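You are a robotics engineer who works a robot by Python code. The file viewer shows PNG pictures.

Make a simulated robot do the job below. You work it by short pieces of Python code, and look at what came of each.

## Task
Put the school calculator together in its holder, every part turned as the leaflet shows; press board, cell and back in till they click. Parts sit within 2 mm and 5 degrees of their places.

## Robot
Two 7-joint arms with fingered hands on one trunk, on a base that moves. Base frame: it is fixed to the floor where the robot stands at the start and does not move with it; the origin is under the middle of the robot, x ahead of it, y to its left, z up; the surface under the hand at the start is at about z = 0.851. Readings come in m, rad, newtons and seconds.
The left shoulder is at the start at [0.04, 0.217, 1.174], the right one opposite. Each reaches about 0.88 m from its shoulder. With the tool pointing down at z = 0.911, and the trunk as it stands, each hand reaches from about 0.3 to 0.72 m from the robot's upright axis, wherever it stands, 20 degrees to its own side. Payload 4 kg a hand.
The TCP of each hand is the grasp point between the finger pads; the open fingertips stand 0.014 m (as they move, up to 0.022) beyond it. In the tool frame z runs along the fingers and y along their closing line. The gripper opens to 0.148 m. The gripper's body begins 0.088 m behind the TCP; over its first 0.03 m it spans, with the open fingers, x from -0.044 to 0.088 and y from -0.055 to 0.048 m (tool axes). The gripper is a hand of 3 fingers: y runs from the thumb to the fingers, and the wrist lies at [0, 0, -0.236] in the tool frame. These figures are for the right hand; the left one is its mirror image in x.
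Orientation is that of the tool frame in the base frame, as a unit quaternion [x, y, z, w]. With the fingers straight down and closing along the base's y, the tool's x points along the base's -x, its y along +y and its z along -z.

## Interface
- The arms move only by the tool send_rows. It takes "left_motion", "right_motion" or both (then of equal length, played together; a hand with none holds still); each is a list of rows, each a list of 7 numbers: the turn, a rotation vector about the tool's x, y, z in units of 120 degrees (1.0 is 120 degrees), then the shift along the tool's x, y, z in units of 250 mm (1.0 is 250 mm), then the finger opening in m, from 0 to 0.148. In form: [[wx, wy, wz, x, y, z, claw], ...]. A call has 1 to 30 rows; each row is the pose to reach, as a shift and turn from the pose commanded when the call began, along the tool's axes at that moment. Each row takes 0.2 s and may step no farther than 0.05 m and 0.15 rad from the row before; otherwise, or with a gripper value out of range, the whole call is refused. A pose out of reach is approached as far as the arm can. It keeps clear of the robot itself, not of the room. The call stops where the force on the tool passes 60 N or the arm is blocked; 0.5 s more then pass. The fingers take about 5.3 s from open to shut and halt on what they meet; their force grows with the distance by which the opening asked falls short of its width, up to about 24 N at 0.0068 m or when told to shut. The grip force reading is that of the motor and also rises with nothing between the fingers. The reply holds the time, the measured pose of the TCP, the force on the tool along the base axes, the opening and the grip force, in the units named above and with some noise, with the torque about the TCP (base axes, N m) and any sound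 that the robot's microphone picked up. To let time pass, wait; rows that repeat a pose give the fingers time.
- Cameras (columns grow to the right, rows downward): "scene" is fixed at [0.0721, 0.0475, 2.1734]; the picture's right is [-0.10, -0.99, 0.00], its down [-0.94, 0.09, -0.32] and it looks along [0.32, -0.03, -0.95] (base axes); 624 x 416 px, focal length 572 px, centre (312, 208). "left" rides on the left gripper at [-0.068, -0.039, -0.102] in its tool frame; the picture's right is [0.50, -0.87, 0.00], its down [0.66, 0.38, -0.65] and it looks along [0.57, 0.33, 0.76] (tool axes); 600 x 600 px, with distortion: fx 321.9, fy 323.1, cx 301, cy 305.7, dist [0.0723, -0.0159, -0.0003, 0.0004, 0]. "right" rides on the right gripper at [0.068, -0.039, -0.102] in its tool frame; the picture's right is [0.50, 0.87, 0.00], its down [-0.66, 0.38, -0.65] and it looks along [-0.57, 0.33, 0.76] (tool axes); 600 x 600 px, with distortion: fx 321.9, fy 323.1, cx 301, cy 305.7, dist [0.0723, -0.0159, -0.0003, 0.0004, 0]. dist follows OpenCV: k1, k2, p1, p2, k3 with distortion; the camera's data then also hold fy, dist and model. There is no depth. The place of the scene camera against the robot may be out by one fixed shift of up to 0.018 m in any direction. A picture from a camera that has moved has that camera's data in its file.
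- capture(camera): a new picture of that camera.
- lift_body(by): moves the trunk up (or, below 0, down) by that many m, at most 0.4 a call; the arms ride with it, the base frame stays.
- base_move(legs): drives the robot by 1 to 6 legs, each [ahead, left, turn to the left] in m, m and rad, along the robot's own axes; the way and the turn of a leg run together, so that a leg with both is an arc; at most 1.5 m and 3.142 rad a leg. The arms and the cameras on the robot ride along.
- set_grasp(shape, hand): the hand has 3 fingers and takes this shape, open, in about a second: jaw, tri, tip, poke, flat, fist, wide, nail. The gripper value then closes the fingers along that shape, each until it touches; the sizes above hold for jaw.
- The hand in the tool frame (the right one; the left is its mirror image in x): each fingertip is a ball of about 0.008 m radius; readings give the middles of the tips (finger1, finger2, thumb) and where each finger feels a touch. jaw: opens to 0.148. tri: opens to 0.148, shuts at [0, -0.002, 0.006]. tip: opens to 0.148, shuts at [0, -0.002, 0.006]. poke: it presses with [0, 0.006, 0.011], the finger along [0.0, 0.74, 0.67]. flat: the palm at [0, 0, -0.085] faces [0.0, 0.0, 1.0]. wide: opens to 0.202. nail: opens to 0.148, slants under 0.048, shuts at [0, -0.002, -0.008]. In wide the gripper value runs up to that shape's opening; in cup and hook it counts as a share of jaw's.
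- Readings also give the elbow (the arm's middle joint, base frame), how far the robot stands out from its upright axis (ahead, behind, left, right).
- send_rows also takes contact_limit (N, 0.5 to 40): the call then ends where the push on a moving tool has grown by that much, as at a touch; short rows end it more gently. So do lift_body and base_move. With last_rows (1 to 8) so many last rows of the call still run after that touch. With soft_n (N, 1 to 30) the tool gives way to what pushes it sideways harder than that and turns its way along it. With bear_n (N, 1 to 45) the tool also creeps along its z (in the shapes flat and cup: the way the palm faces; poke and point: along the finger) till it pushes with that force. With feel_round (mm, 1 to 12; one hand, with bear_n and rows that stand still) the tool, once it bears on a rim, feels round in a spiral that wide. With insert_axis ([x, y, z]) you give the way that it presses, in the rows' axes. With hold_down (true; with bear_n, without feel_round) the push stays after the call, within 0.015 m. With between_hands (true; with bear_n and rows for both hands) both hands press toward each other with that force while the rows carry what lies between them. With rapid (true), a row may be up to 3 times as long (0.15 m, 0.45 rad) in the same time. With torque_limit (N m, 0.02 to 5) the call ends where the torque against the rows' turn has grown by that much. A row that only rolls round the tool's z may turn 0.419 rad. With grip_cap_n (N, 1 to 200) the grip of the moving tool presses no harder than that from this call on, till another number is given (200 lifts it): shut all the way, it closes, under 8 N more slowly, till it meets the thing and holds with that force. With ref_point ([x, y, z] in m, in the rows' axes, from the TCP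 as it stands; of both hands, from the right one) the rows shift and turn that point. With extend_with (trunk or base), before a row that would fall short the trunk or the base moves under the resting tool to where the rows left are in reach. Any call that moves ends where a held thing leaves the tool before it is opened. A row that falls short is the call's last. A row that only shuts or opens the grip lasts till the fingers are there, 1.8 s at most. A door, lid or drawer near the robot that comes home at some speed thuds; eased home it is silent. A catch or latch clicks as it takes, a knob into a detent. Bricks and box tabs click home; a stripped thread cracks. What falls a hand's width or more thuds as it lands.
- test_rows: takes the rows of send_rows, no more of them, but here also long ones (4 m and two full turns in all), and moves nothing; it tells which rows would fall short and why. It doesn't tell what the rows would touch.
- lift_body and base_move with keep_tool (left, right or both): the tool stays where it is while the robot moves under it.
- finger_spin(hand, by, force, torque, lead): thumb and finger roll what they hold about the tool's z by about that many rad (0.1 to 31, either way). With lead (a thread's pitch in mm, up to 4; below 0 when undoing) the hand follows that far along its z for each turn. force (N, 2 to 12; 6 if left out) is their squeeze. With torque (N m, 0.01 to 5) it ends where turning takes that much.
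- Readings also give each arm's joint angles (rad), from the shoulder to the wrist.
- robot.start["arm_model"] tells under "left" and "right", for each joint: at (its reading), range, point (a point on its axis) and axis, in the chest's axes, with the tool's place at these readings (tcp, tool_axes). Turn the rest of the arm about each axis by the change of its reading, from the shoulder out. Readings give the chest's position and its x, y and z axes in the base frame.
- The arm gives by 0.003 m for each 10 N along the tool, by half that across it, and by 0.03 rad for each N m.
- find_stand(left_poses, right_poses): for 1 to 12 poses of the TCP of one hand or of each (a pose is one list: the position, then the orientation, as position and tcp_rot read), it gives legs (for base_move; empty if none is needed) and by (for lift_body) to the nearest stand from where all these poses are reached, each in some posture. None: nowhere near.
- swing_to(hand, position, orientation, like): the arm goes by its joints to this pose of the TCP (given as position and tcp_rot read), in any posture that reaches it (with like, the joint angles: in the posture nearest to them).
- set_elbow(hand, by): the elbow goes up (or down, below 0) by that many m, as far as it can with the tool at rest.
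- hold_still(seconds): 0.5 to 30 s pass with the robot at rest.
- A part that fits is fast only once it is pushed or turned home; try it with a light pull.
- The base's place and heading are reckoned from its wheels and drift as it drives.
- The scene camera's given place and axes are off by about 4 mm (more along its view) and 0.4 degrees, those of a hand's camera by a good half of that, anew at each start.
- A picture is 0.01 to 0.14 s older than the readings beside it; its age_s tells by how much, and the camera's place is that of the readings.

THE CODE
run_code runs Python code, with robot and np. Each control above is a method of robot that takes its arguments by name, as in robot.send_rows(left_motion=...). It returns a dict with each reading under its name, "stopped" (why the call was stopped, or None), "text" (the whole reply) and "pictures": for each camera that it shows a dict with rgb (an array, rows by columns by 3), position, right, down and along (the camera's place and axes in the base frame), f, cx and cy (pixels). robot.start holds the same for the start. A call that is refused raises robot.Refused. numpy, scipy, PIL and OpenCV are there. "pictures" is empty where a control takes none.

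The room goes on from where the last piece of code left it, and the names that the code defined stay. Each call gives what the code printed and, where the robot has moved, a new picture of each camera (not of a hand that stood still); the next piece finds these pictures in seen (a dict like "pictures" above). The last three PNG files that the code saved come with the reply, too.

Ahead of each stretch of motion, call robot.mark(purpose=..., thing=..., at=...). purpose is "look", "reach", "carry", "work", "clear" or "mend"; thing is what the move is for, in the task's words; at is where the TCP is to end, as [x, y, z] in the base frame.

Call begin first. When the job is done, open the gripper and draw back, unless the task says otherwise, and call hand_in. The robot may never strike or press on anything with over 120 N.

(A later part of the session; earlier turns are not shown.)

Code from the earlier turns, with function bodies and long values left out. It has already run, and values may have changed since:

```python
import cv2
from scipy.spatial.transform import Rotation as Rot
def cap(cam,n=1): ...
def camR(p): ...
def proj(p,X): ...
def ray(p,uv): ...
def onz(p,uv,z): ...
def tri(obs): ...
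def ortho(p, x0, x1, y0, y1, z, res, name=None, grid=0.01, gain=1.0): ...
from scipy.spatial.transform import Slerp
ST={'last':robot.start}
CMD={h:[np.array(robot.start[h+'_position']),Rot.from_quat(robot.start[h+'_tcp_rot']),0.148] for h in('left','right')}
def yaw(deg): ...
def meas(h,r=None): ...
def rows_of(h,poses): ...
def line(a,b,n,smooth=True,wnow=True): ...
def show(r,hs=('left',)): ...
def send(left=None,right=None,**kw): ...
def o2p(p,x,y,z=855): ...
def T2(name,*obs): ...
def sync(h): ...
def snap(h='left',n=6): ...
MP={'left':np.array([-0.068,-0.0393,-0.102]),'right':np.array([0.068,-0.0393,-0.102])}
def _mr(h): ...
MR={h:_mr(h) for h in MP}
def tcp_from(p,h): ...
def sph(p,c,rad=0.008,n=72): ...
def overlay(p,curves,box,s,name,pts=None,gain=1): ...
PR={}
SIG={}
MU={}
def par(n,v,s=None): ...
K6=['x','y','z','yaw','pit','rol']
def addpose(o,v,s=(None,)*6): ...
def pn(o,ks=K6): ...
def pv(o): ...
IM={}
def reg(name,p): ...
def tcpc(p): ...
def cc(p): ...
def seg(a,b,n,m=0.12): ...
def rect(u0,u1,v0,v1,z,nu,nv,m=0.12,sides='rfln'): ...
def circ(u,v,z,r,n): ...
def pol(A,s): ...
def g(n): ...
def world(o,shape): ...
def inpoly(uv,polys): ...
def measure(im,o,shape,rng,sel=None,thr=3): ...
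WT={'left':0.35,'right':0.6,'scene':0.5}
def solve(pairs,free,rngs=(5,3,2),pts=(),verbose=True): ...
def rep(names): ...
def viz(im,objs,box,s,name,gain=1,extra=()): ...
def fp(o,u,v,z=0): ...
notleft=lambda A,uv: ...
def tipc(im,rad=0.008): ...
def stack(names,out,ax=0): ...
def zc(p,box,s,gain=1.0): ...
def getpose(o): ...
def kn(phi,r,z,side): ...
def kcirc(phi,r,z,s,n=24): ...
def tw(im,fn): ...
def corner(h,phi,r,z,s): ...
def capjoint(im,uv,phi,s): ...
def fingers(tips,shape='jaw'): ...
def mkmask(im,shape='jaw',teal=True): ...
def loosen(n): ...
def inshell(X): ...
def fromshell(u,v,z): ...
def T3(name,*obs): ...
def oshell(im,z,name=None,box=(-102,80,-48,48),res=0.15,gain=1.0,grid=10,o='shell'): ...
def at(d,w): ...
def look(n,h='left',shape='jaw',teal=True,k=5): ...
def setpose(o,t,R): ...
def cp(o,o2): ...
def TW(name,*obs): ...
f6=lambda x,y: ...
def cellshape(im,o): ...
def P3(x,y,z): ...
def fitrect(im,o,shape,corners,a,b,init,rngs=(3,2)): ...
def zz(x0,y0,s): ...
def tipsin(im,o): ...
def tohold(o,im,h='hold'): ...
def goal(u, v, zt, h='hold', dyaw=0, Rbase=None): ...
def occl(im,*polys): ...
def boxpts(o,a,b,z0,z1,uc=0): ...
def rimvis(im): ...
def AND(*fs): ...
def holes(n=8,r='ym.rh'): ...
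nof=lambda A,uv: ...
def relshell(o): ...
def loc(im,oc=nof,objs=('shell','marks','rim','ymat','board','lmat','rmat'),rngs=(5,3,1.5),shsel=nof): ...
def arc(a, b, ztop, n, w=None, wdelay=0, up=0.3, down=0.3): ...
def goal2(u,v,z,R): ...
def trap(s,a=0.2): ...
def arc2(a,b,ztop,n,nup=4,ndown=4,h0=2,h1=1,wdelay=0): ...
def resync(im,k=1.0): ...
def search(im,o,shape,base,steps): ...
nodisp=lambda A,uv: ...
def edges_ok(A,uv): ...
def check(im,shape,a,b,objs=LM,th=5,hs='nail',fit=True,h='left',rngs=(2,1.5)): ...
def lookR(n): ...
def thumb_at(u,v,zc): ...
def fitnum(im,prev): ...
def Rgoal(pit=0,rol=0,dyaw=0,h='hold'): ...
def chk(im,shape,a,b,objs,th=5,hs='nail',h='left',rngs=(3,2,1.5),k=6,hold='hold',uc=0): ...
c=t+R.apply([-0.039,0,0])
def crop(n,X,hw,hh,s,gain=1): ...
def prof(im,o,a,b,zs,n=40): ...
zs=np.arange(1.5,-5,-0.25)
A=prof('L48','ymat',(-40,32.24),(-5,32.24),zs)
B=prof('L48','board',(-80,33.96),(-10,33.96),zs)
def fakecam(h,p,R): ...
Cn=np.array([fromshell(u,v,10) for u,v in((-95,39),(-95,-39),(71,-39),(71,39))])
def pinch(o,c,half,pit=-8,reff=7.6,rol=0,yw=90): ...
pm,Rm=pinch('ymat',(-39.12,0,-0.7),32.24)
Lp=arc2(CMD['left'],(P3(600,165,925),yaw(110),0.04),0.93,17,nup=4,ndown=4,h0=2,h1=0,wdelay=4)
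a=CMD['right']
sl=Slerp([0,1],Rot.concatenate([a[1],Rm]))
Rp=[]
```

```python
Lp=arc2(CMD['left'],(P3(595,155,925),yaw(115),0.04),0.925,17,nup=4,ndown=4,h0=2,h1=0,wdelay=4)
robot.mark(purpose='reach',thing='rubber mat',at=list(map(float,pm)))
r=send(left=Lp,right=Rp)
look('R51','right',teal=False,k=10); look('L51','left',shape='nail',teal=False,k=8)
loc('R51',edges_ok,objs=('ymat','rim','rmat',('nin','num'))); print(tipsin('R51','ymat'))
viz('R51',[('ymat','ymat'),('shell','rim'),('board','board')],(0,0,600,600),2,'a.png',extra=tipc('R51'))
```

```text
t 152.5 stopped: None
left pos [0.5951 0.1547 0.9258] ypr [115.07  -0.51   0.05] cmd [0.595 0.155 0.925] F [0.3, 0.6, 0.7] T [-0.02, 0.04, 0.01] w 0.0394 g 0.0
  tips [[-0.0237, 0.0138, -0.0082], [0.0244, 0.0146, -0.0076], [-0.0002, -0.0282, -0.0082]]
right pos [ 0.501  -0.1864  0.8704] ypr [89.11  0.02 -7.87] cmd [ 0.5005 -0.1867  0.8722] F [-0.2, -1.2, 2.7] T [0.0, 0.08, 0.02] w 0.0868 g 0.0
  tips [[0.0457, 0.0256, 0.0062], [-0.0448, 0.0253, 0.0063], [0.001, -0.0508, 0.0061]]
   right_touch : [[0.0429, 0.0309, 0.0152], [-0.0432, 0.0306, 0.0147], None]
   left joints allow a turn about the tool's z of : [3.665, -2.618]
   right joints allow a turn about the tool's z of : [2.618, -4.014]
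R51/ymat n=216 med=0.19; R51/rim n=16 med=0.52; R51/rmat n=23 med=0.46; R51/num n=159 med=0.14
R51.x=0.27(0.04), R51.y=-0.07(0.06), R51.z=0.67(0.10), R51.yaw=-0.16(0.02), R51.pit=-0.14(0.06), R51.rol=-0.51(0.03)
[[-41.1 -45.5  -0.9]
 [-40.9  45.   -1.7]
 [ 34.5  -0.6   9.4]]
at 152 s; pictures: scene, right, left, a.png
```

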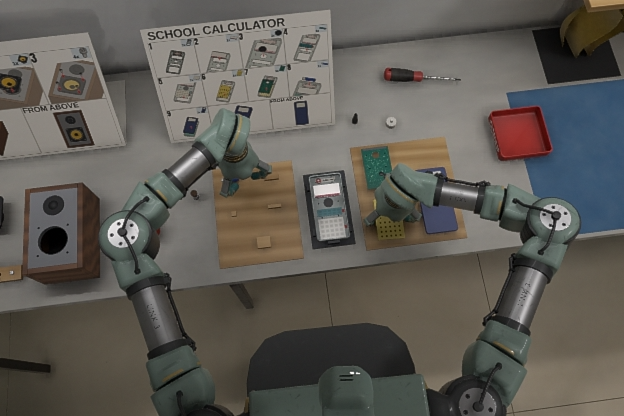

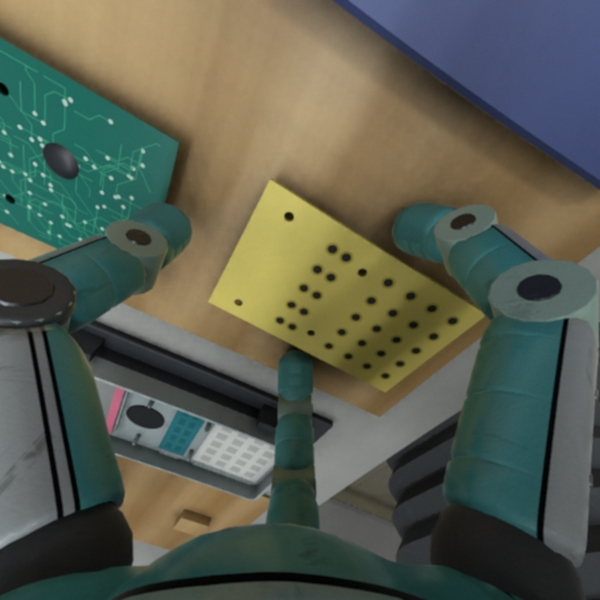

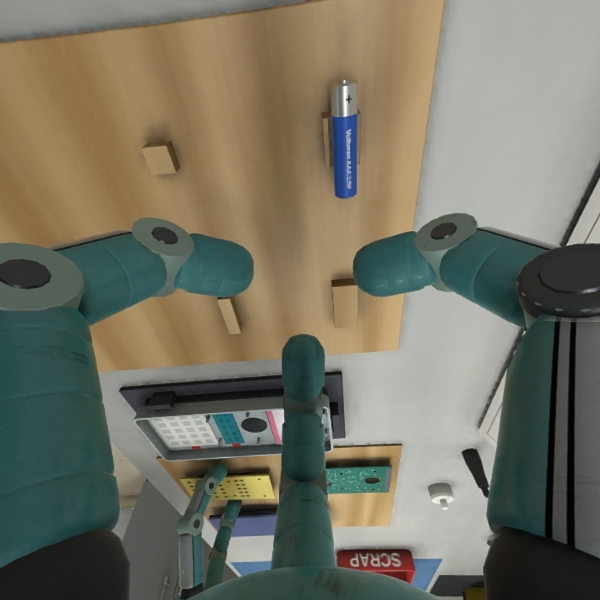

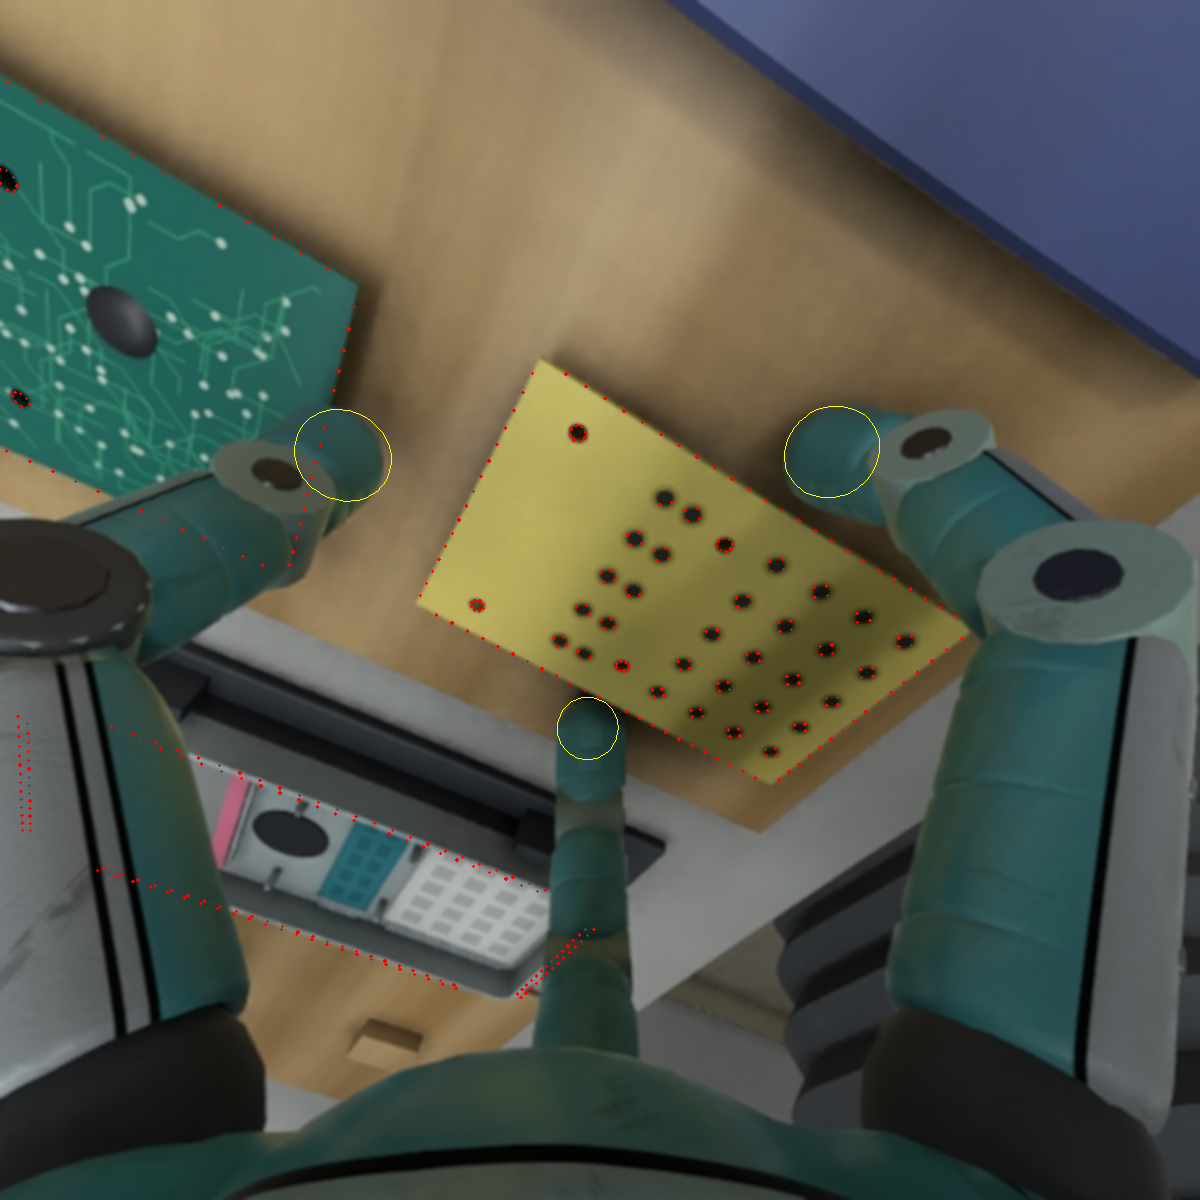

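```python
import time; t0=time.time()
loc('L51',edges_ok,objs=('rim','lmat',('nin','num'),('sin','strip'),'board'))
oc48=occl('L48',boxpts('hold@L48',25.4,30.3,-5,0))
notL=lambda A,uv:(uv[:,0]>245)
pairs=[('R51','ymat','ymat'),('R51','board','board'),('R51','rmat','rmat'),('R51','shell','rim',edges_ok),('R51','nin','num',rimvis('R51')),('R51','sin','strip'),
 ('R50','ymat','ymat'),('R50','board','board'),('R50','rmat','rmat'),('R50','@R50','kRo'),('R50','nin','numq'),
 ('R0','ymat','ymat'),('R0','board','board'),('R0','rmat','rmat'),('R0','lmat','lmat'),('R0','shell','shell',rimvis('R0')),('R0','shell','rim',edges_ok),
 ('L48','ymat','ymat'),('L48','board','board'),('L48','shell','rim',AND(oc48,edges_ok)),('L48','din','disp'),('L48','sin','strip',oc48),
 ('L50','ymat','ymat'),('L50','board','board'),('L50','shell','rim',edges_ok),('L50','din','disp'),('L50','sin','strip'),('L50','nin','num'),
 ('L51','ymat','ymat',notL),('L51','board','board'),('L51','shell','rim',edges_ok),('L51','sin','strip'),('L51','nin','numq'),('L51','lmat','lmat'),
 ('L36','ymat','ymat'),('L36','board','board'),('L14','ymat','ymat'),('L14','board','board'),('L12','ymat','ymat'),('L12','board','board'),('L40','ymat','ymat'),('L40','board','board')]
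pairs[4]=('R51','nin','numq')
PR0=dict(PR)
free=pn('mright')+pn('R51')+pn('R50')+pn('R0')+pn('L48')+pn('L50')+pn('L51')+pn('ymat')+pn('board')+pn('rmat',K6[:4])+pn('nin')+['rm.a','rm.b']
solve(pairs,free,rngs=(3,1.5))
for o in('mright','R51','R50','R0','L48','L50','L51','ymat','board','rmat'): rep(pn(o))
print(relshell('nin')); print(tipsin('R51','ymat'),time.time()-t0)
```

```text
L51/rim n=55 med=0.23; L51/lmat n=56 med=0.23; L51/num n=176 med=0.33; L51/strip n=133 med=0.24; L51/board n=95 med=0.18
L51.x=-0.33(0.09), L51.y=-0.87(0.04), L51.z=0.41(0.12), L51.yaw=0.04(0.02), L51.pit=-0.40(0.03), L51.rol=0.10(0.03)
R51/ymat n=217 med=0.11; R51/board n=29 med=0.20; R51/rmat n=24 med=0.12; R51/rim n=16 med=0.18; R51/numq n=128 med=0.07; R51/strip n=95 med=0.17; R50/ymat n=232 med=0.11; R50/board n=129 med=0.10; R50/rmat n=82 med=0.13; R50/kRo n=0 med=-1.00; R50/numq n=152 med=0.18; R0/ymat n=232 med=0.08; R0/board n=132 med=0.12; R0/rmat n=77 med=0.19; R0/lmat n=120 med=0.25; R0/shell n=174 med=0.21; R0/rim n=102 med=0.35; L48/ymat n=15 med=0.12; L48/board n=75 med=0.13; L48/rim n=59 med=0.11; L48/disp n=35 med=0.07; L48/strip n=64 med=0.13; L50/ymat n=4 med=0.21; L50/board n=57 med=0.06; L50/rim n=66 med=0.25; L50/disp n=49 med=0.10; L50/strip n=102 med=0.15; L50/num n=213 med=0.11; L51/ymat n=29 med=0.17; L51/board n=96 med=0.17; L51/rim n=55 med=0.15; L51/strip n=134 med=0.10; L51/numq n=136 med=0.09; L51/lmat n=56 med=0.15; L36/ymat n=164 med=0.12; L36/board n=0 med=-1.00; L14/ymat n=100 med=0.14; L14/board n=26 med=0.10; L12/ymat n=100 med=0.12; L12/board n=32 med=0.05; L40/ymat n=104 med=0.15; L40/board n=15 med=0.30
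mright.x=5.51(0.49), mright.y=1.00(0.50), mright.z=-0.50(0.48), mright.yaw=0.08(0.07), mright.pit=0.17(0.07), mright.rol=0.02(0.07)
R51.x=-0.15(0.47), R51.y=0.19(0.47), R51.z=0.51(0.47), R51.yaw=0.00(0.07), R51.pit=-0.01(0.08), R51.rol=-0.01(0.07)
R50.x=0.36(0.48), R50.y=-0.75(0.47), R50.z=0.06(0.48), R50.yaw=0.01(0.07), R50.pit=0.05(0.08), R50.rol=-0.02(0.08)
R0.x=-0.09(0.48), R0.y=0.66(0.48), R0.z=-0.55(0.49), R0.yaw=-0.02(0.07), R0.pit=-0.04(0.08), R0.rol=-0.02(0.07)
L48.x=-0.20(0.06), L48.y=-0.09(0.04), L48.z=-0.01(0.08), L48.yaw=-0.05(0.02), L48.pit=-0.04(0.03), L48.rol=0.00(0.03)
L50.x=-0.26(0.04), L50.y=-0.63(0.03), L50.z=0.45(0.06), L50.yaw=-0.04(0.02), L50.pit=-0.01(0.03), L50.rol=0.01(0.03)
L51.x=0.21(0.08), L51.y=-0.74(0.04), L51.z=-0.10(0.10), L51.yaw=-0.04(0.01), L51.pit=-0.14(0.03), L51.rol=-0.03(0.02)
ymat.x=517.56(0.03), ymat.y=-187.38(0.06), ymat.z=863.58(0.04), ymat.yaw=-1.13(0.04), ymat.pit=-0.00(0.03), ymat.rol=-0.01(0.03)
board.x=649.74(0.03), board.y=-177.39(0.08), board.z=862.95(0.07), board.yaw=1.42(0.05), board.pit=-0.09(0.05), board.rol=-0.13(0.06)
rmat.x=546.13(0.89), rmat.y=-241.24(33.54), rmat.z=852.65(0.12), rmat.yaw=1.49(0.04), rmat.pit=0.00(0.00), rmat.rol=0.00(0.00)
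[-65.02   0.24   1.    -0.48   0.25  -0.05]
[[-41.3 -44.9  -1.3]
 [-41.4  45.6  -1.2]
 [ 34.2   0.1   9.3]] 10.224636554718018
at 152 s; pictures: none, as the robot has not moved
```

```python
p,R,w=CMD['right']; p=p+P3(-0.7,-0.3,0.7)
r=send(right=[(p,R,0.064)]*6,grip_cap_n=3)
look('R52','right',teal=False,k=10)
addpose('hr',[0]*6); tohold('ymat','R52','hr')
solve([('R52','hr@R52','ymat')],pn('hr'),rngs=(5,3,1.5)); rep(pn('hr')); print(tipsin('R52','hr@R52'))
def touchin(im,o,h='right'):
    t,R=tcpc(IM[im]); c5,R5=getpose(o); return [None if q is None else np.round(R5.inv().apply(t+R.apply(q)-c5)*1000,1).tolist() for q in ST['last'].get(h+'_touch',[])]
print(touchin('R52','hr@R52'))
viz('R52',[('hr@R52','ymat')],(100,130,550,450),2.6,'a.png',extra=tipc('R52'))
```

```text
t 154.4 stopped: None
right pos [ 0.5005 -0.1875  0.8712] ypr [88.94  0.09 -7.95] cmd [ 0.4998 -0.187   0.8729] F [0.5, -0.8, -0.8] T [0.01, 0.01, 0.0] w 0.0695 g 3.1
  tips [[0.0389, 0.0192, 0.0061], [-0.0386, 0.0198, 0.0065], [-0.0001, -0.0411, 0.006]]
   left_mean force : [-0.11, -0.26, -0.13]
   right_mean force : [-0.14, 0.0, 0.2]
   right_touch : [[0.0327, 0.0201, 0.0061], [-0.0322, 0.0204, 0.0056], None]
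   right joints allow a turn about the tool's z of : [2.618, -4.014]
R52/ymat n=199 med=0.10
hr.x=0.79(0.09), hr.y=-19.08(0.05), hr.z=9.34(0.16), hr.yaw=-90.16(0.07), hr.pit=-6.87(0.11), hr.rol=179.92(0.13)
[[-38.5 -38.   -1.4]
 [-38.8  39.5  -1.8]
 [ 21.5   0.8   6. ]]
[[-39.4, -31.8, -1.5], [-39.5, 33.1, -1.0], None]
at 154 s; pictures: scene, right, a.png
```

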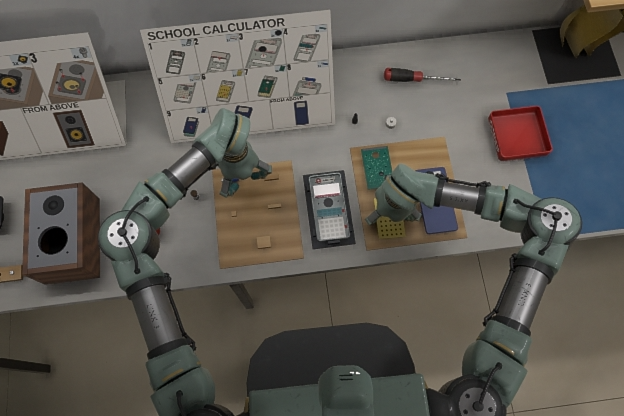

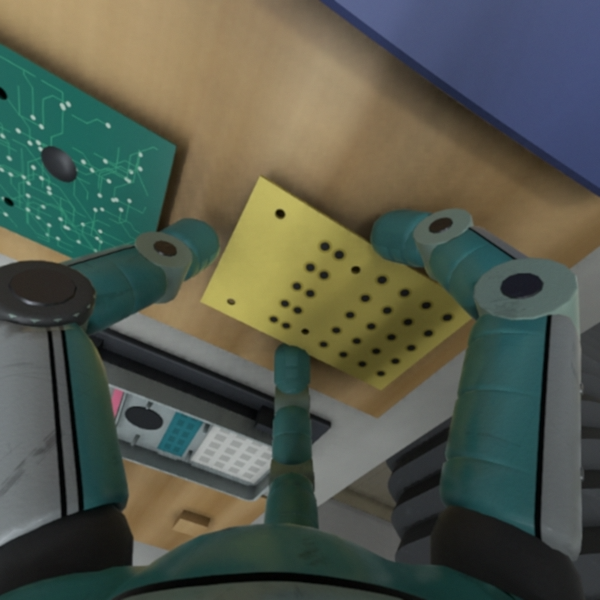

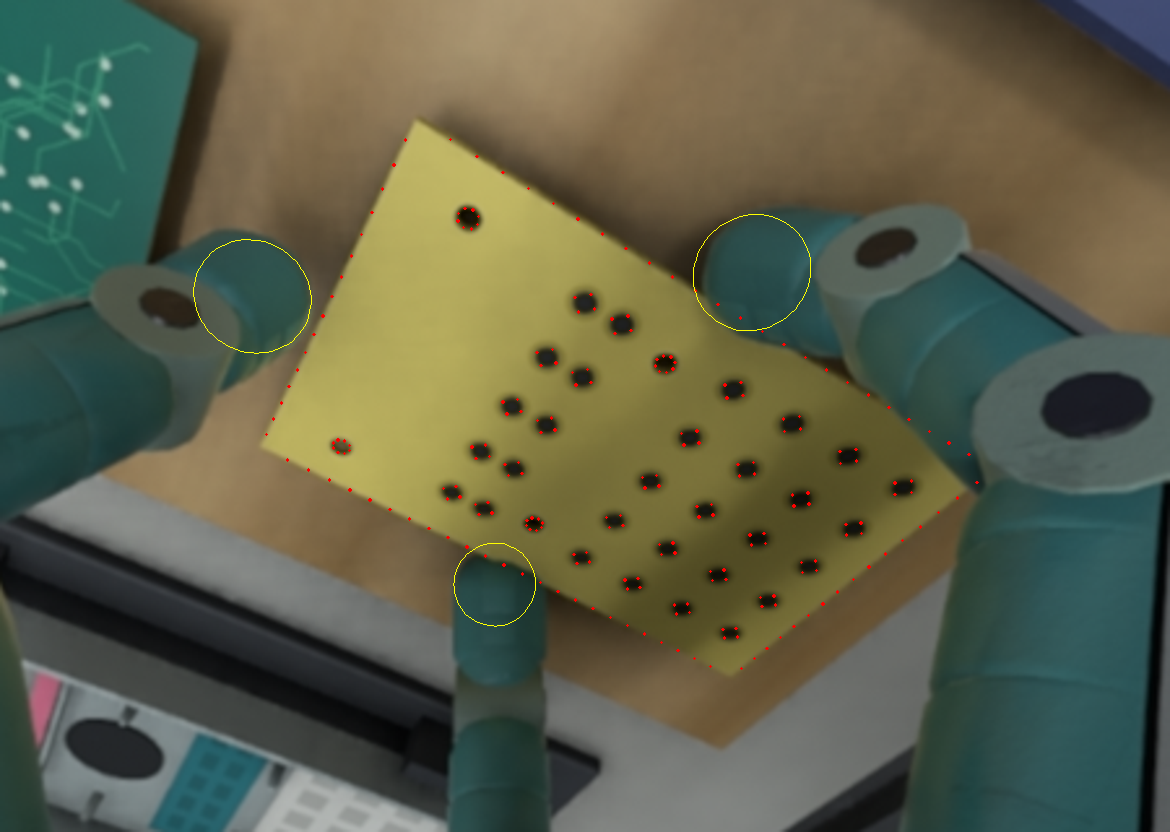

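```python
def goalh(u,v,z,R,h='hr',at=(0,0,0)):
    th,Rh=getpose(h); return fromshell(u,v,z)-R.apply(th+Rh.apply(np.array(at)/1000))
Rg=Rgoal(0,0,0,'hr')
robot.mark(purpose='carry',thing='rubber mat',at=list(map(float,goalh(0,0,20,Rg))))
p,R,w=CMD['right']
r=send(right=line(CMD['right'],(p+P3(0,0,7),R,w),3))
def held(im,shape,h='hr',cam='right',hs='jaw',rngs=(5,3,1.5),k=8):
    look(im,cam,shape=hs,teal=False,k=k); solve([(im,h+'@'+im,shape)],pn(h),rngs=rngs); rep(pn(h)); print(tipsin(im,h+'@'+im).tolist(),touchin(im,h+'@'+im,cam)); print('rel',relshell(h+'@'+im))
held('R53','ymat')
viz('R53',[('hr@R53','ymat')],(100,130,550,450),2.2,'a.png',extra=tipc('R53'))
```

```text
t 155.3 stopped: None
right pos [ 0.5002 -0.1875  0.8782] ypr [88.94  0.01 -7.87] cmd [ 0.4998 -0.187   0.8799] F [0.5, 0.9, -0.6] T [0.01, -0.01, -0.03] w 0.0695 g 3.1
  tips [[0.0389, 0.0192, 0.0061], [-0.0386, 0.0198, 0.0065], [-0.0001, -0.0411, 0.006]]
   right_touch : [[0.032, 0.0206, 0.0058], [-0.0316, 0.0197, 0.0063], None]
   right joints allow a turn about the tool's z of : [2.618, -4.014]
R53/ymat n=201 med=0.10
hr.x=0.81(0.09), hr.y=-19.09(0.05), hr.z=9.22(0.16), hr.yaw=-90.16(0.07), hr.pit=-6.70(0.11), hr.rol=179.93(0.13)
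[[-38.5, -38.0, -1.4], [-38.8, 39.5, -1.8], [21.5, 0.8, 5.8]] [[-39.9, -31.1, -1.3], [-38.8, 32.5, -1.6], None]
rel [ -15.79 -142.73    7.47   -2.38   -1.22   -0.02]
at 155 s; pictures: scene, right, a.png
```

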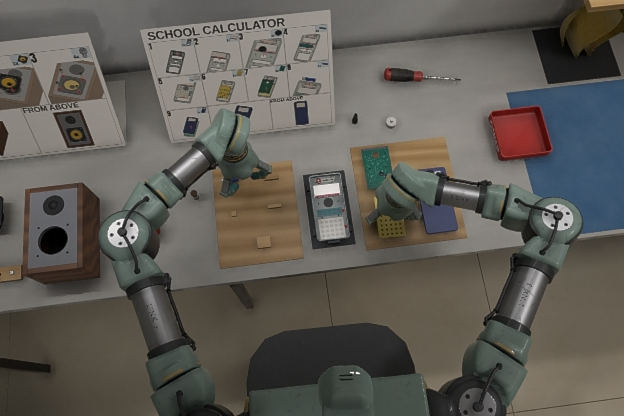

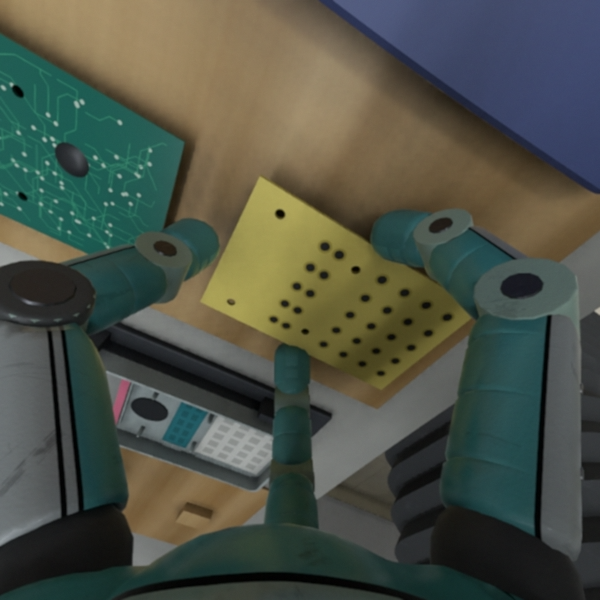

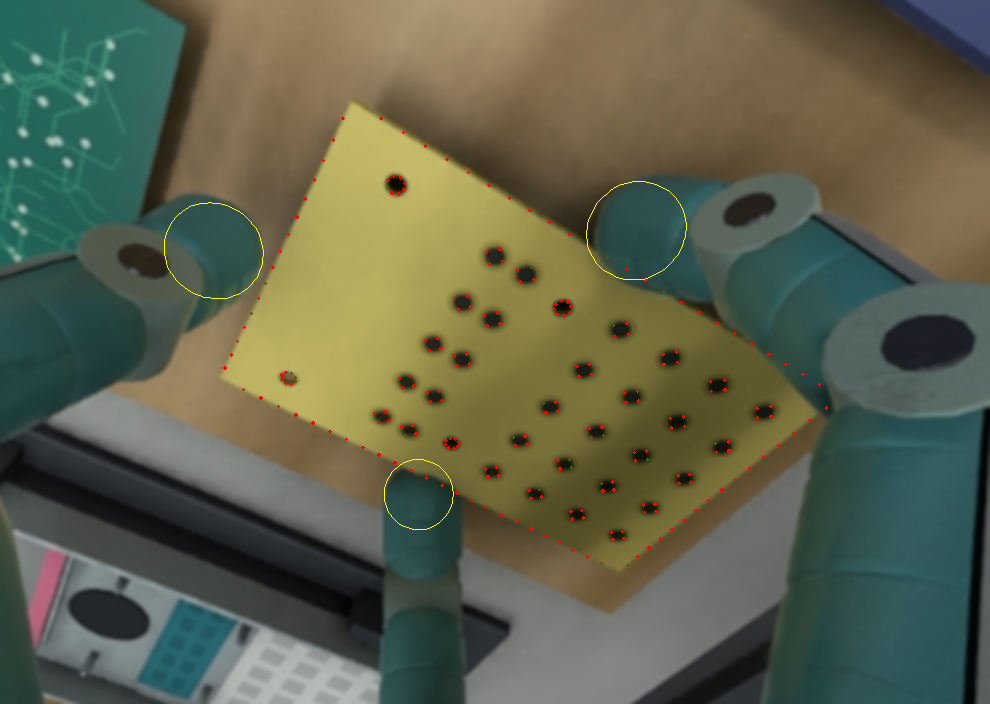

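```python
Rg=Rgoal(0,0,0,'hr'); pg=goalh(0,0,24.5,Rg); print(pg)
resync('R53',0.8)
r=send(right=arc2(CMD['right'],(pg,Rg,0.064),pg[2]+0.008,12,nup=5,ndown=4,h0=1,h1=1))
held('R54','ymat')
look('L54','left',shape='nail',teal=False,k=8)
viz('R54',[('hr@R54','ymat'),('shell','rim'),('din','disp'),('lmat','lmat'),('rmat','rmat')],(0,0,600,600),2,'a.png',extra=tipc('R54'))
viz('L54',[('hr@R54','ymat'),('shell','rim')],(110,360,360,510),5,'b.png')
```

```text
[ 0.513  -0.0449  0.8962]
t 158.5 stopped: None
right pos [ 0.5137 -0.0439  0.8965] ypr [91.06 -0.02 -6.73] cmd [ 0.513  -0.0449  0.8962] F [0.2, -0.3, -0.2] T [0.0, -0.01, 0.03] w 0.0695 g 2.6
  tips [[0.0389, 0.0192, 0.0061], [-0.0386, 0.0198, 0.0065], [-0.0001, -0.0411, 0.006]]
   right_touch : [[0.0314, 0.0203, 0.006], [-0.0315, 0.02, 0.0068], None]
   right joints allow a turn about the tool's z of : [2.618, -4.014]
R54/ymat n=203 med=0.14
hr.x=0.93(0.09), hr.y=-19.14(0.05), hr.z=9.11(0.16), hr.yaw=-90.10(0.07), hr.pit=-6.62(0.11), hr.rol=179.91(0.13)
[[-38.5, -37.9, -1.5], [-38.9, 39.6, -1.8], [21.5, 1.0, 5.6]] [[-39.6, -30.4, -1.5], [-39.1, 32.5, -2.2], None]
rel [ 0.73  0.27 24.84 -0.41 -0.03 -0.03]
at 159 s; pictures: scene, right, a.png, b.png
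```

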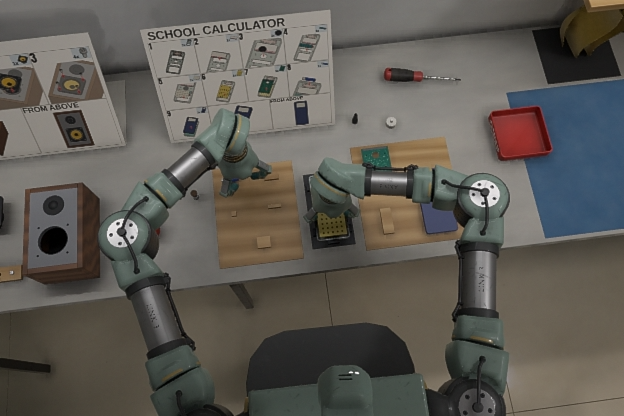

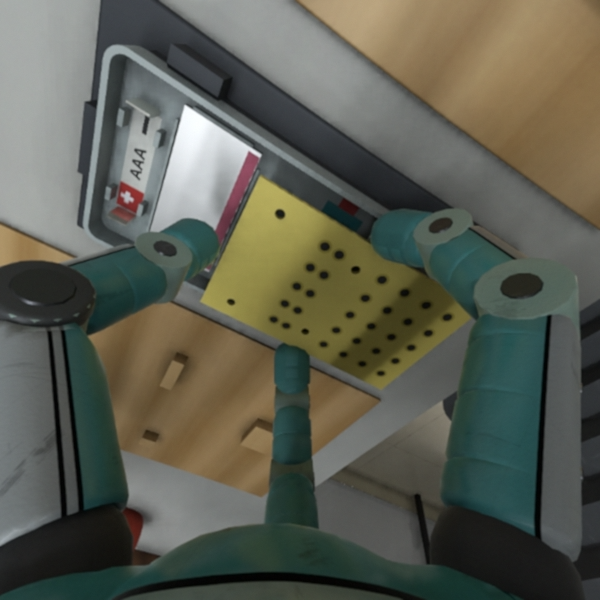

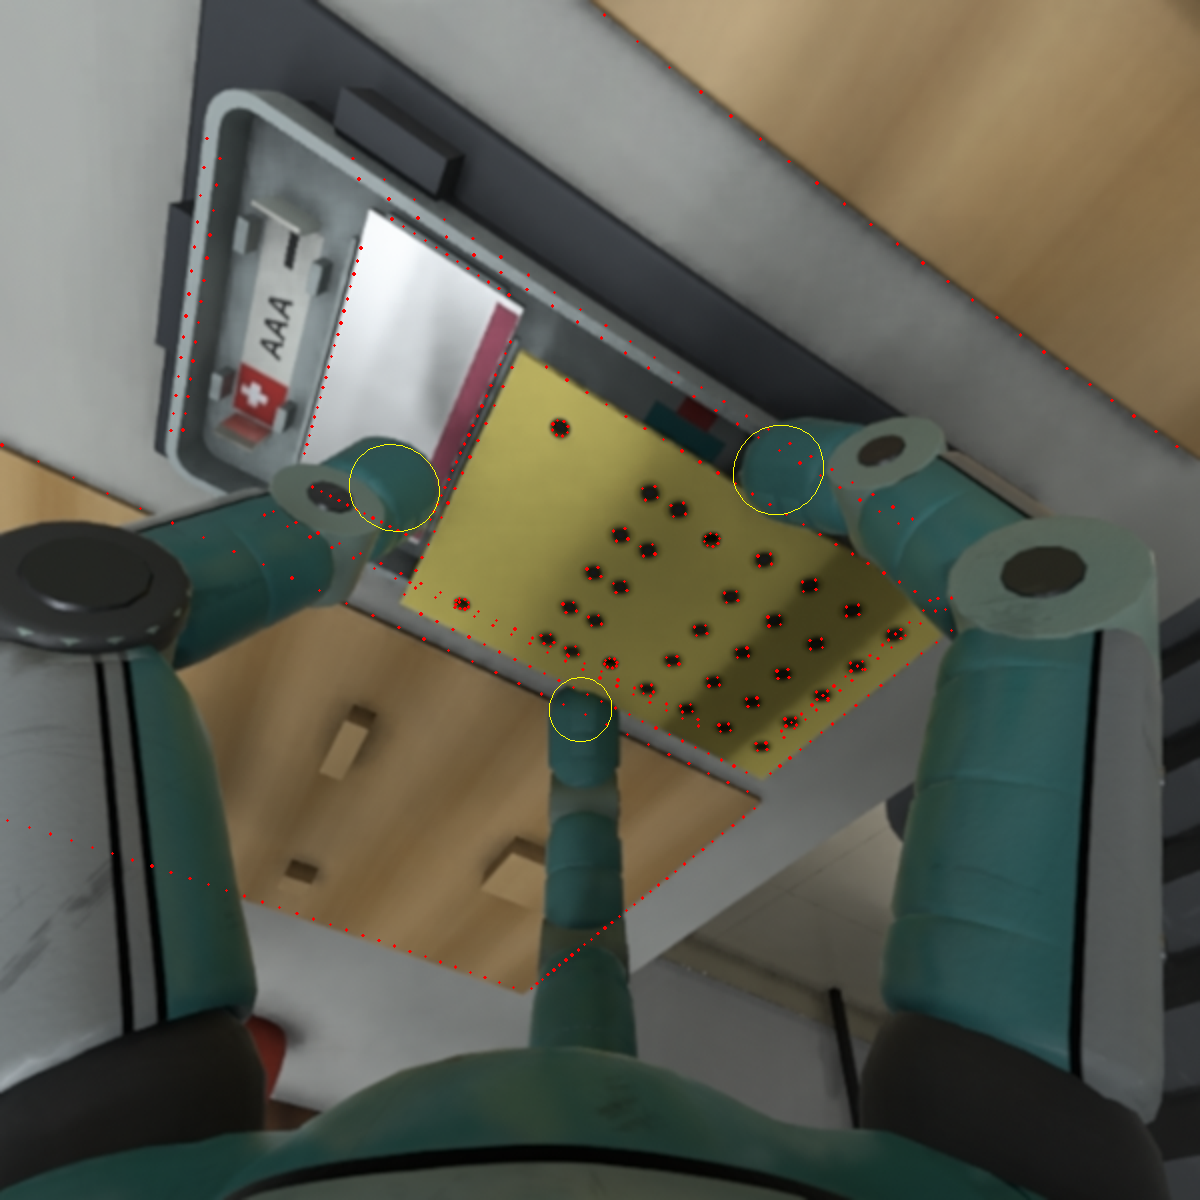

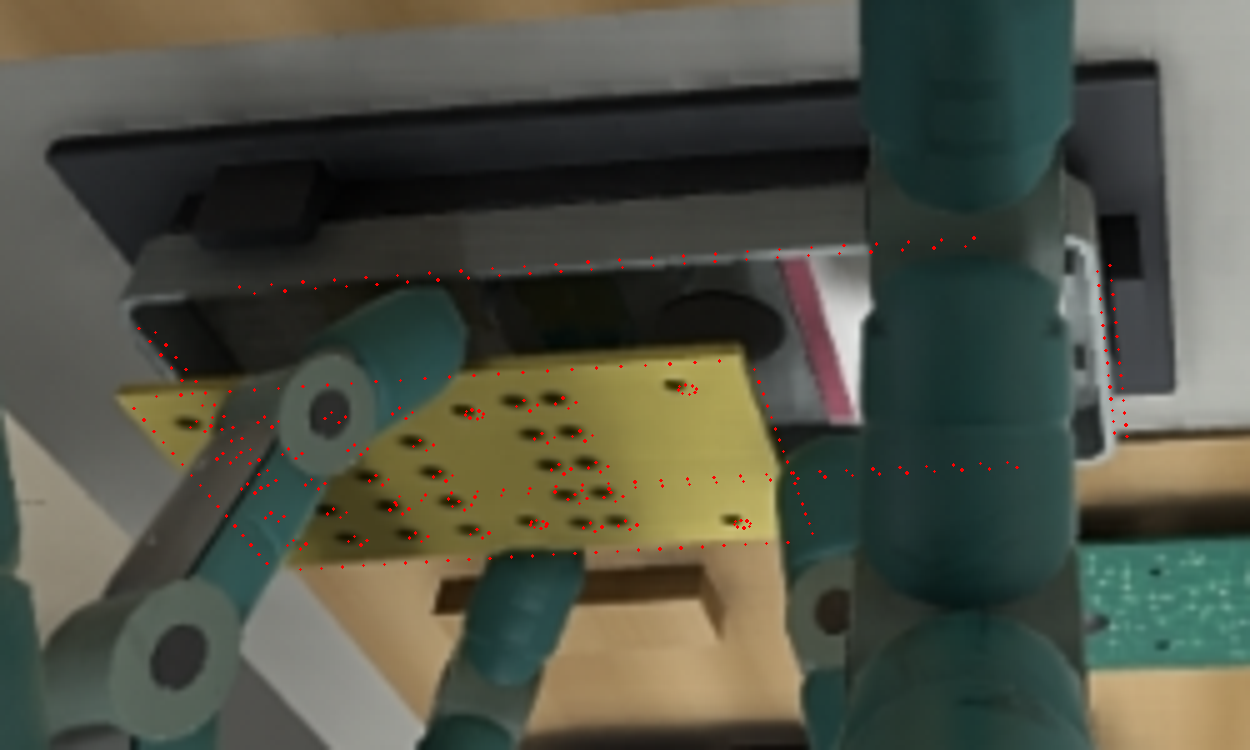

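```python
def both(n,shape,a,b,uc,th=2,extraR=(('din','disp'),('sin','strip'),('lmat','lmat'),('rmat','rmat')),extraL=(('lmat','lmat'),('board','board')),marks=True,rngs=(4,2.5,1.5),lpart=True):
    Rn_,Ln='R%s'%n,'L%s'%n; H='hr@'+Rn_
    ocR=AND(occl(Rn_,boxpts(H,a,b,-th,0,uc)),edges_ok); ocL=AND(occl(Ln,boxpts(H,a,b,-th,0,uc)),edges_ok)
    PRr=[(Rn_,'shell','rim',occl(Rn_,boxpts(H,a,b,-th,0,uc)))]+([(Rn_,'shell','marks',AND(ocR,rimvis(Rn_),lambda A,uv:A[:,0]>50))] if marks else [])+[(Rn_,o,s,ocR if o in('din','sin') else occl(Rn_,boxpts(H,a,b,-th,0,uc))) for o,s in extraR]
    PLl=[(Ln,'shell','rim',ocL)]+[(Ln,o,s,occl(Ln,boxpts(H,a,b,-th,0,uc))) for o,s in extraL]
    solve(PRr,pn(Rn_),rngs=rngs); print('right only',relshell(H))
    solve(PLl,pn(Ln),rngs=rngs)
    if lpart:
        solve(PRr+PLl+[(Rn_,H,shape),(Ln,H,shape)],pn(Rn_)+pn(Ln)+pn('hr'),rngs=(2,1.5)); print('both',relshell(H))
    rep(pn(Rn_)); print(tipsin(Rn_,'shell').tolist())
both(54,'ymat',51.2,32.3,-39.1)
viz('L54',[('hr@R54','ymat'),('shell','rim')],(110,360,360,510),5,'b.png')
```

```text
R54/rim n=60 med=0.21; R54/marks n=11 med=0.13; R54/disp n=47 med=0.42; R54/strip n=8 med=0.21; R54/lmat n=25 med=0.09; R54/rmat n=22 med=0.50
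right only [ 0.86  0.54 22.84 -0.61 -0.22  0.06]
L54/rim n=40 med=0.27; L54/lmat n=58 med=0.13; L54/board n=96 med=0.16
R54/rim n=60 med=0.15; R54/marks n=12 med=0.29; R54/disp n=47 med=0.19; R54/strip n=8 med=0.23; R54/lmat n=36 med=0.76; R54/rmat n=16 med=1.84; L54/rim n=39 med=0.27; L54/lmat n=58 med=0.12; L54/board n=96 med=0.16; R54/ymat n=203 med=0.15; L54/ymat n=142 med=0.17
both [ 0.68  0.22 23.9  -0.57  0.06 -0.02]
R54.x=-0.01(0.05), R54.y=0.05(0.04), R54.z=-0.95(0.08), R54.yaw=-0.13(0.04), R54.pit=0.14(0.05), R54.rol=-0.11(0.04)
[[-38.2, -37.3, 22.5], [-37.9, 40.2, 22.0], [22.2, 1.1, 29.4]]
at 159 s; pictures: b.png
```

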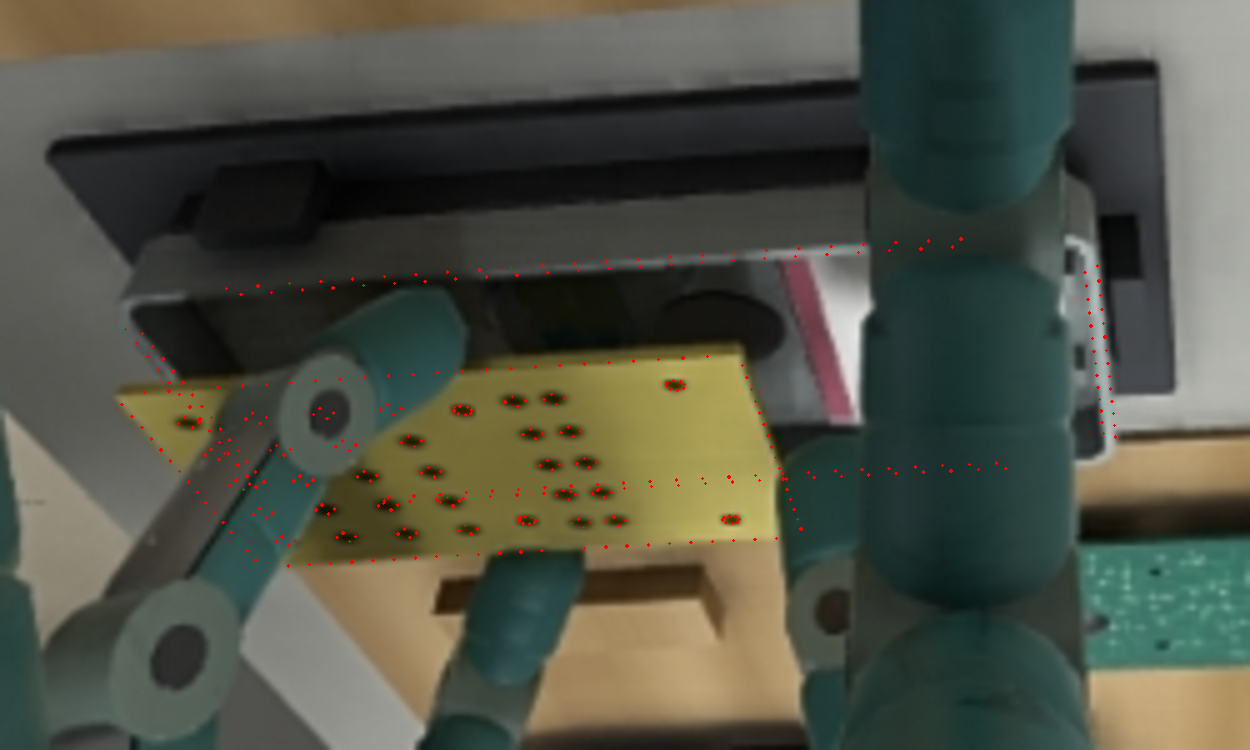

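```python
resync('R54',0.9)
Rg=Rgoal(0,0,0,'hr'); pg=goalh(2.6,0,21.9,Rg)
rows=line(CMD['right'],(pg,Rg,0.064),3)+[(pg,Rg,0.0700)]*2
r=send(right=rows,contact_limit=2.5)
held('R55','ymat'); look('L55','left',shape='nail',teal=False,k=8)
both(55,'ymat',51.2,32.3,-39.1,extraR=(('din','disp'),('sin','strip')))
viz('R55',[('hr@R55','ymat'),('shell','rim'),('din','disp')],(50,20,500,420),2.4,'a.png',extra=tipc('R55'))
```

```text
t 160.2 stopped: None
right pos [ 0.5149 -0.0452  0.8937] ypr [91.54  0.09 -6.65] cmd [ 0.5155 -0.0447  0.8934] F [-0.4, 0.4, -0.2] T [-0.03, -0.01, 0.0] w 0.0719 g 0.0
  tips [[0.0386, 0.0216, 0.006], [-0.0394, 0.0225, 0.006], [-0.0001, -0.0435, 0.0067]]
   left_mean force : [-0.13, -0.01, -0.06]
   right_mean force : [-0.01, 0.31, 0.05]
   right_touch : [[0.0325, 0.0221, 0.0067], [-0.0316, 0.0225, 0.0062], None]
   right joints allow a turn about the tool's z of : [2.618, -4.014]
R55/ymat n=205 med=0.13
hr.x=0.53(0.10), hr.y=-17.39(0.06), hr.z=10.61(0.16), hr.yaw=-90.07(0.07), hr.pit=-8.18(0.11), hr.rol=179.86(0.13)
[[-39.3, -38.0, -1.1], [-40.1, 40.0, -1.0], [25.3, 0.6, 7.6]] [[-39.7, -31.9, -1.8], [-40.1, 32.2, -1.2], None]
rel [ 0.01 -0.18 20.4   0.08  1.61 -0.16]
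R55/rim n=62 med=0.12; R55/marks n=11 med=0.23; R55/disp n=50 med=0.23; R55/strip n=8 med=0.59
right only [ 0.38  0.29 20.09  0.01  1.72 -0.27]
L55/rim n=38 med=0.24; L55/lmat n=58 med=0.10; L55/board n=96 med=0.16
R55/rim n=61 med=0.12; R55/marks n=11 med=0.33; R55/disp n=50 med=0.23; R55/strip n=8 med=0.40; L55/rim n=38 med=0.24; L55/lmat n=58 med=0.11; L55/board n=96 med=0.16; R55/ymat n=205 med=0.13; L55/ymat n=143 med=0.14
both [ 0.33  0.31 20.03  0.01  1.7  -0.05]
R55.x=0.33(0.06), R55.y=0.49(0.05), R55.z=-0.27(0.09), R55.yaw=-0.06(0.05), R55.pit=0.08(0.07), R55.rol=-0.06(0.08)
[[-39.0, -37.8, 20.3], [-39.8, 40.2, 20.1], [25.8, 0.9, 26.9]]
at 160 s; pictures: scene, a.png
```

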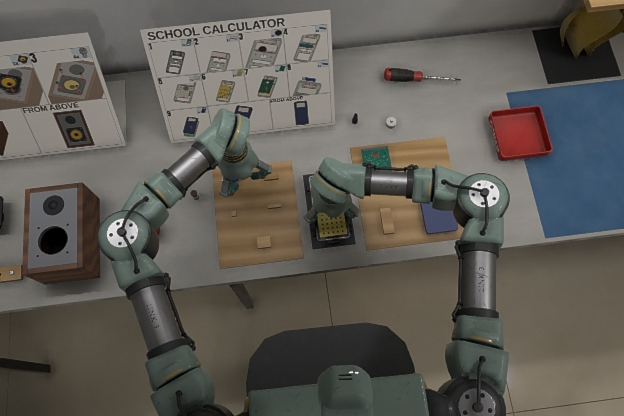

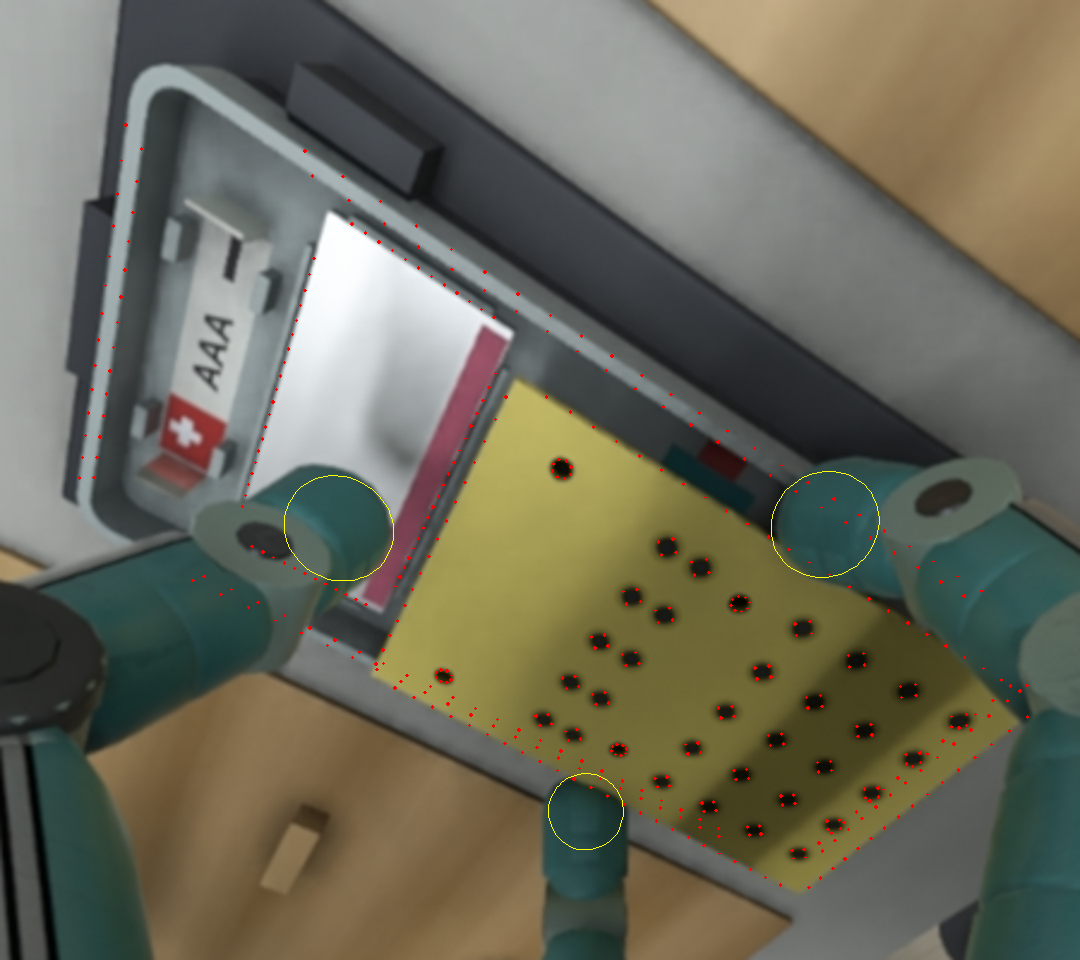

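```python
p,R,w=CMD['right']
robot.mark(purpose='clear',thing='rubber mat',at=list(map(float,p)))
r=send(right=[(p,R,0.078)]*2)
look('R56','right',teal=False,k=10); look('L56','left',shape='nail',teal=False,k=8)
addpose('min',[0]*6); setpose('min',fromshell(0,0,3.2),getpose('shell')[1])
viz('R56',[('min','ymat'),('shell','rim'),('din','disp')],(50,20,500,420),2.6,'a.png',extra=tipc('R56'))
viz('L56',[],(110,360,360,510),5,'b.png')
```

```text
t 161.1 stopped: None
right pos [ 0.5149 -0.0453  0.8938] ypr [91.54  0.09 -6.65] cmd [ 0.5155 -0.0447  0.8934] F [0.1, 0.4, 0.5] T [0.02, -0.01, -0.03] w 0.0775 g 0.0
  tips [[0.0393, 0.0247, 0.0061], [-0.0404, 0.0243, 0.0061], [0.0001, -0.046, 0.0058]]
   left_mean force : [-0.2, -0.36, 0.01]
   right_mean force : [0.09, 0.14, -0.29]
   right joints allow a turn about the tool's z of : [2.618, -4.014]
at 161 s; pictures: scene, right, a.png, b.png
```

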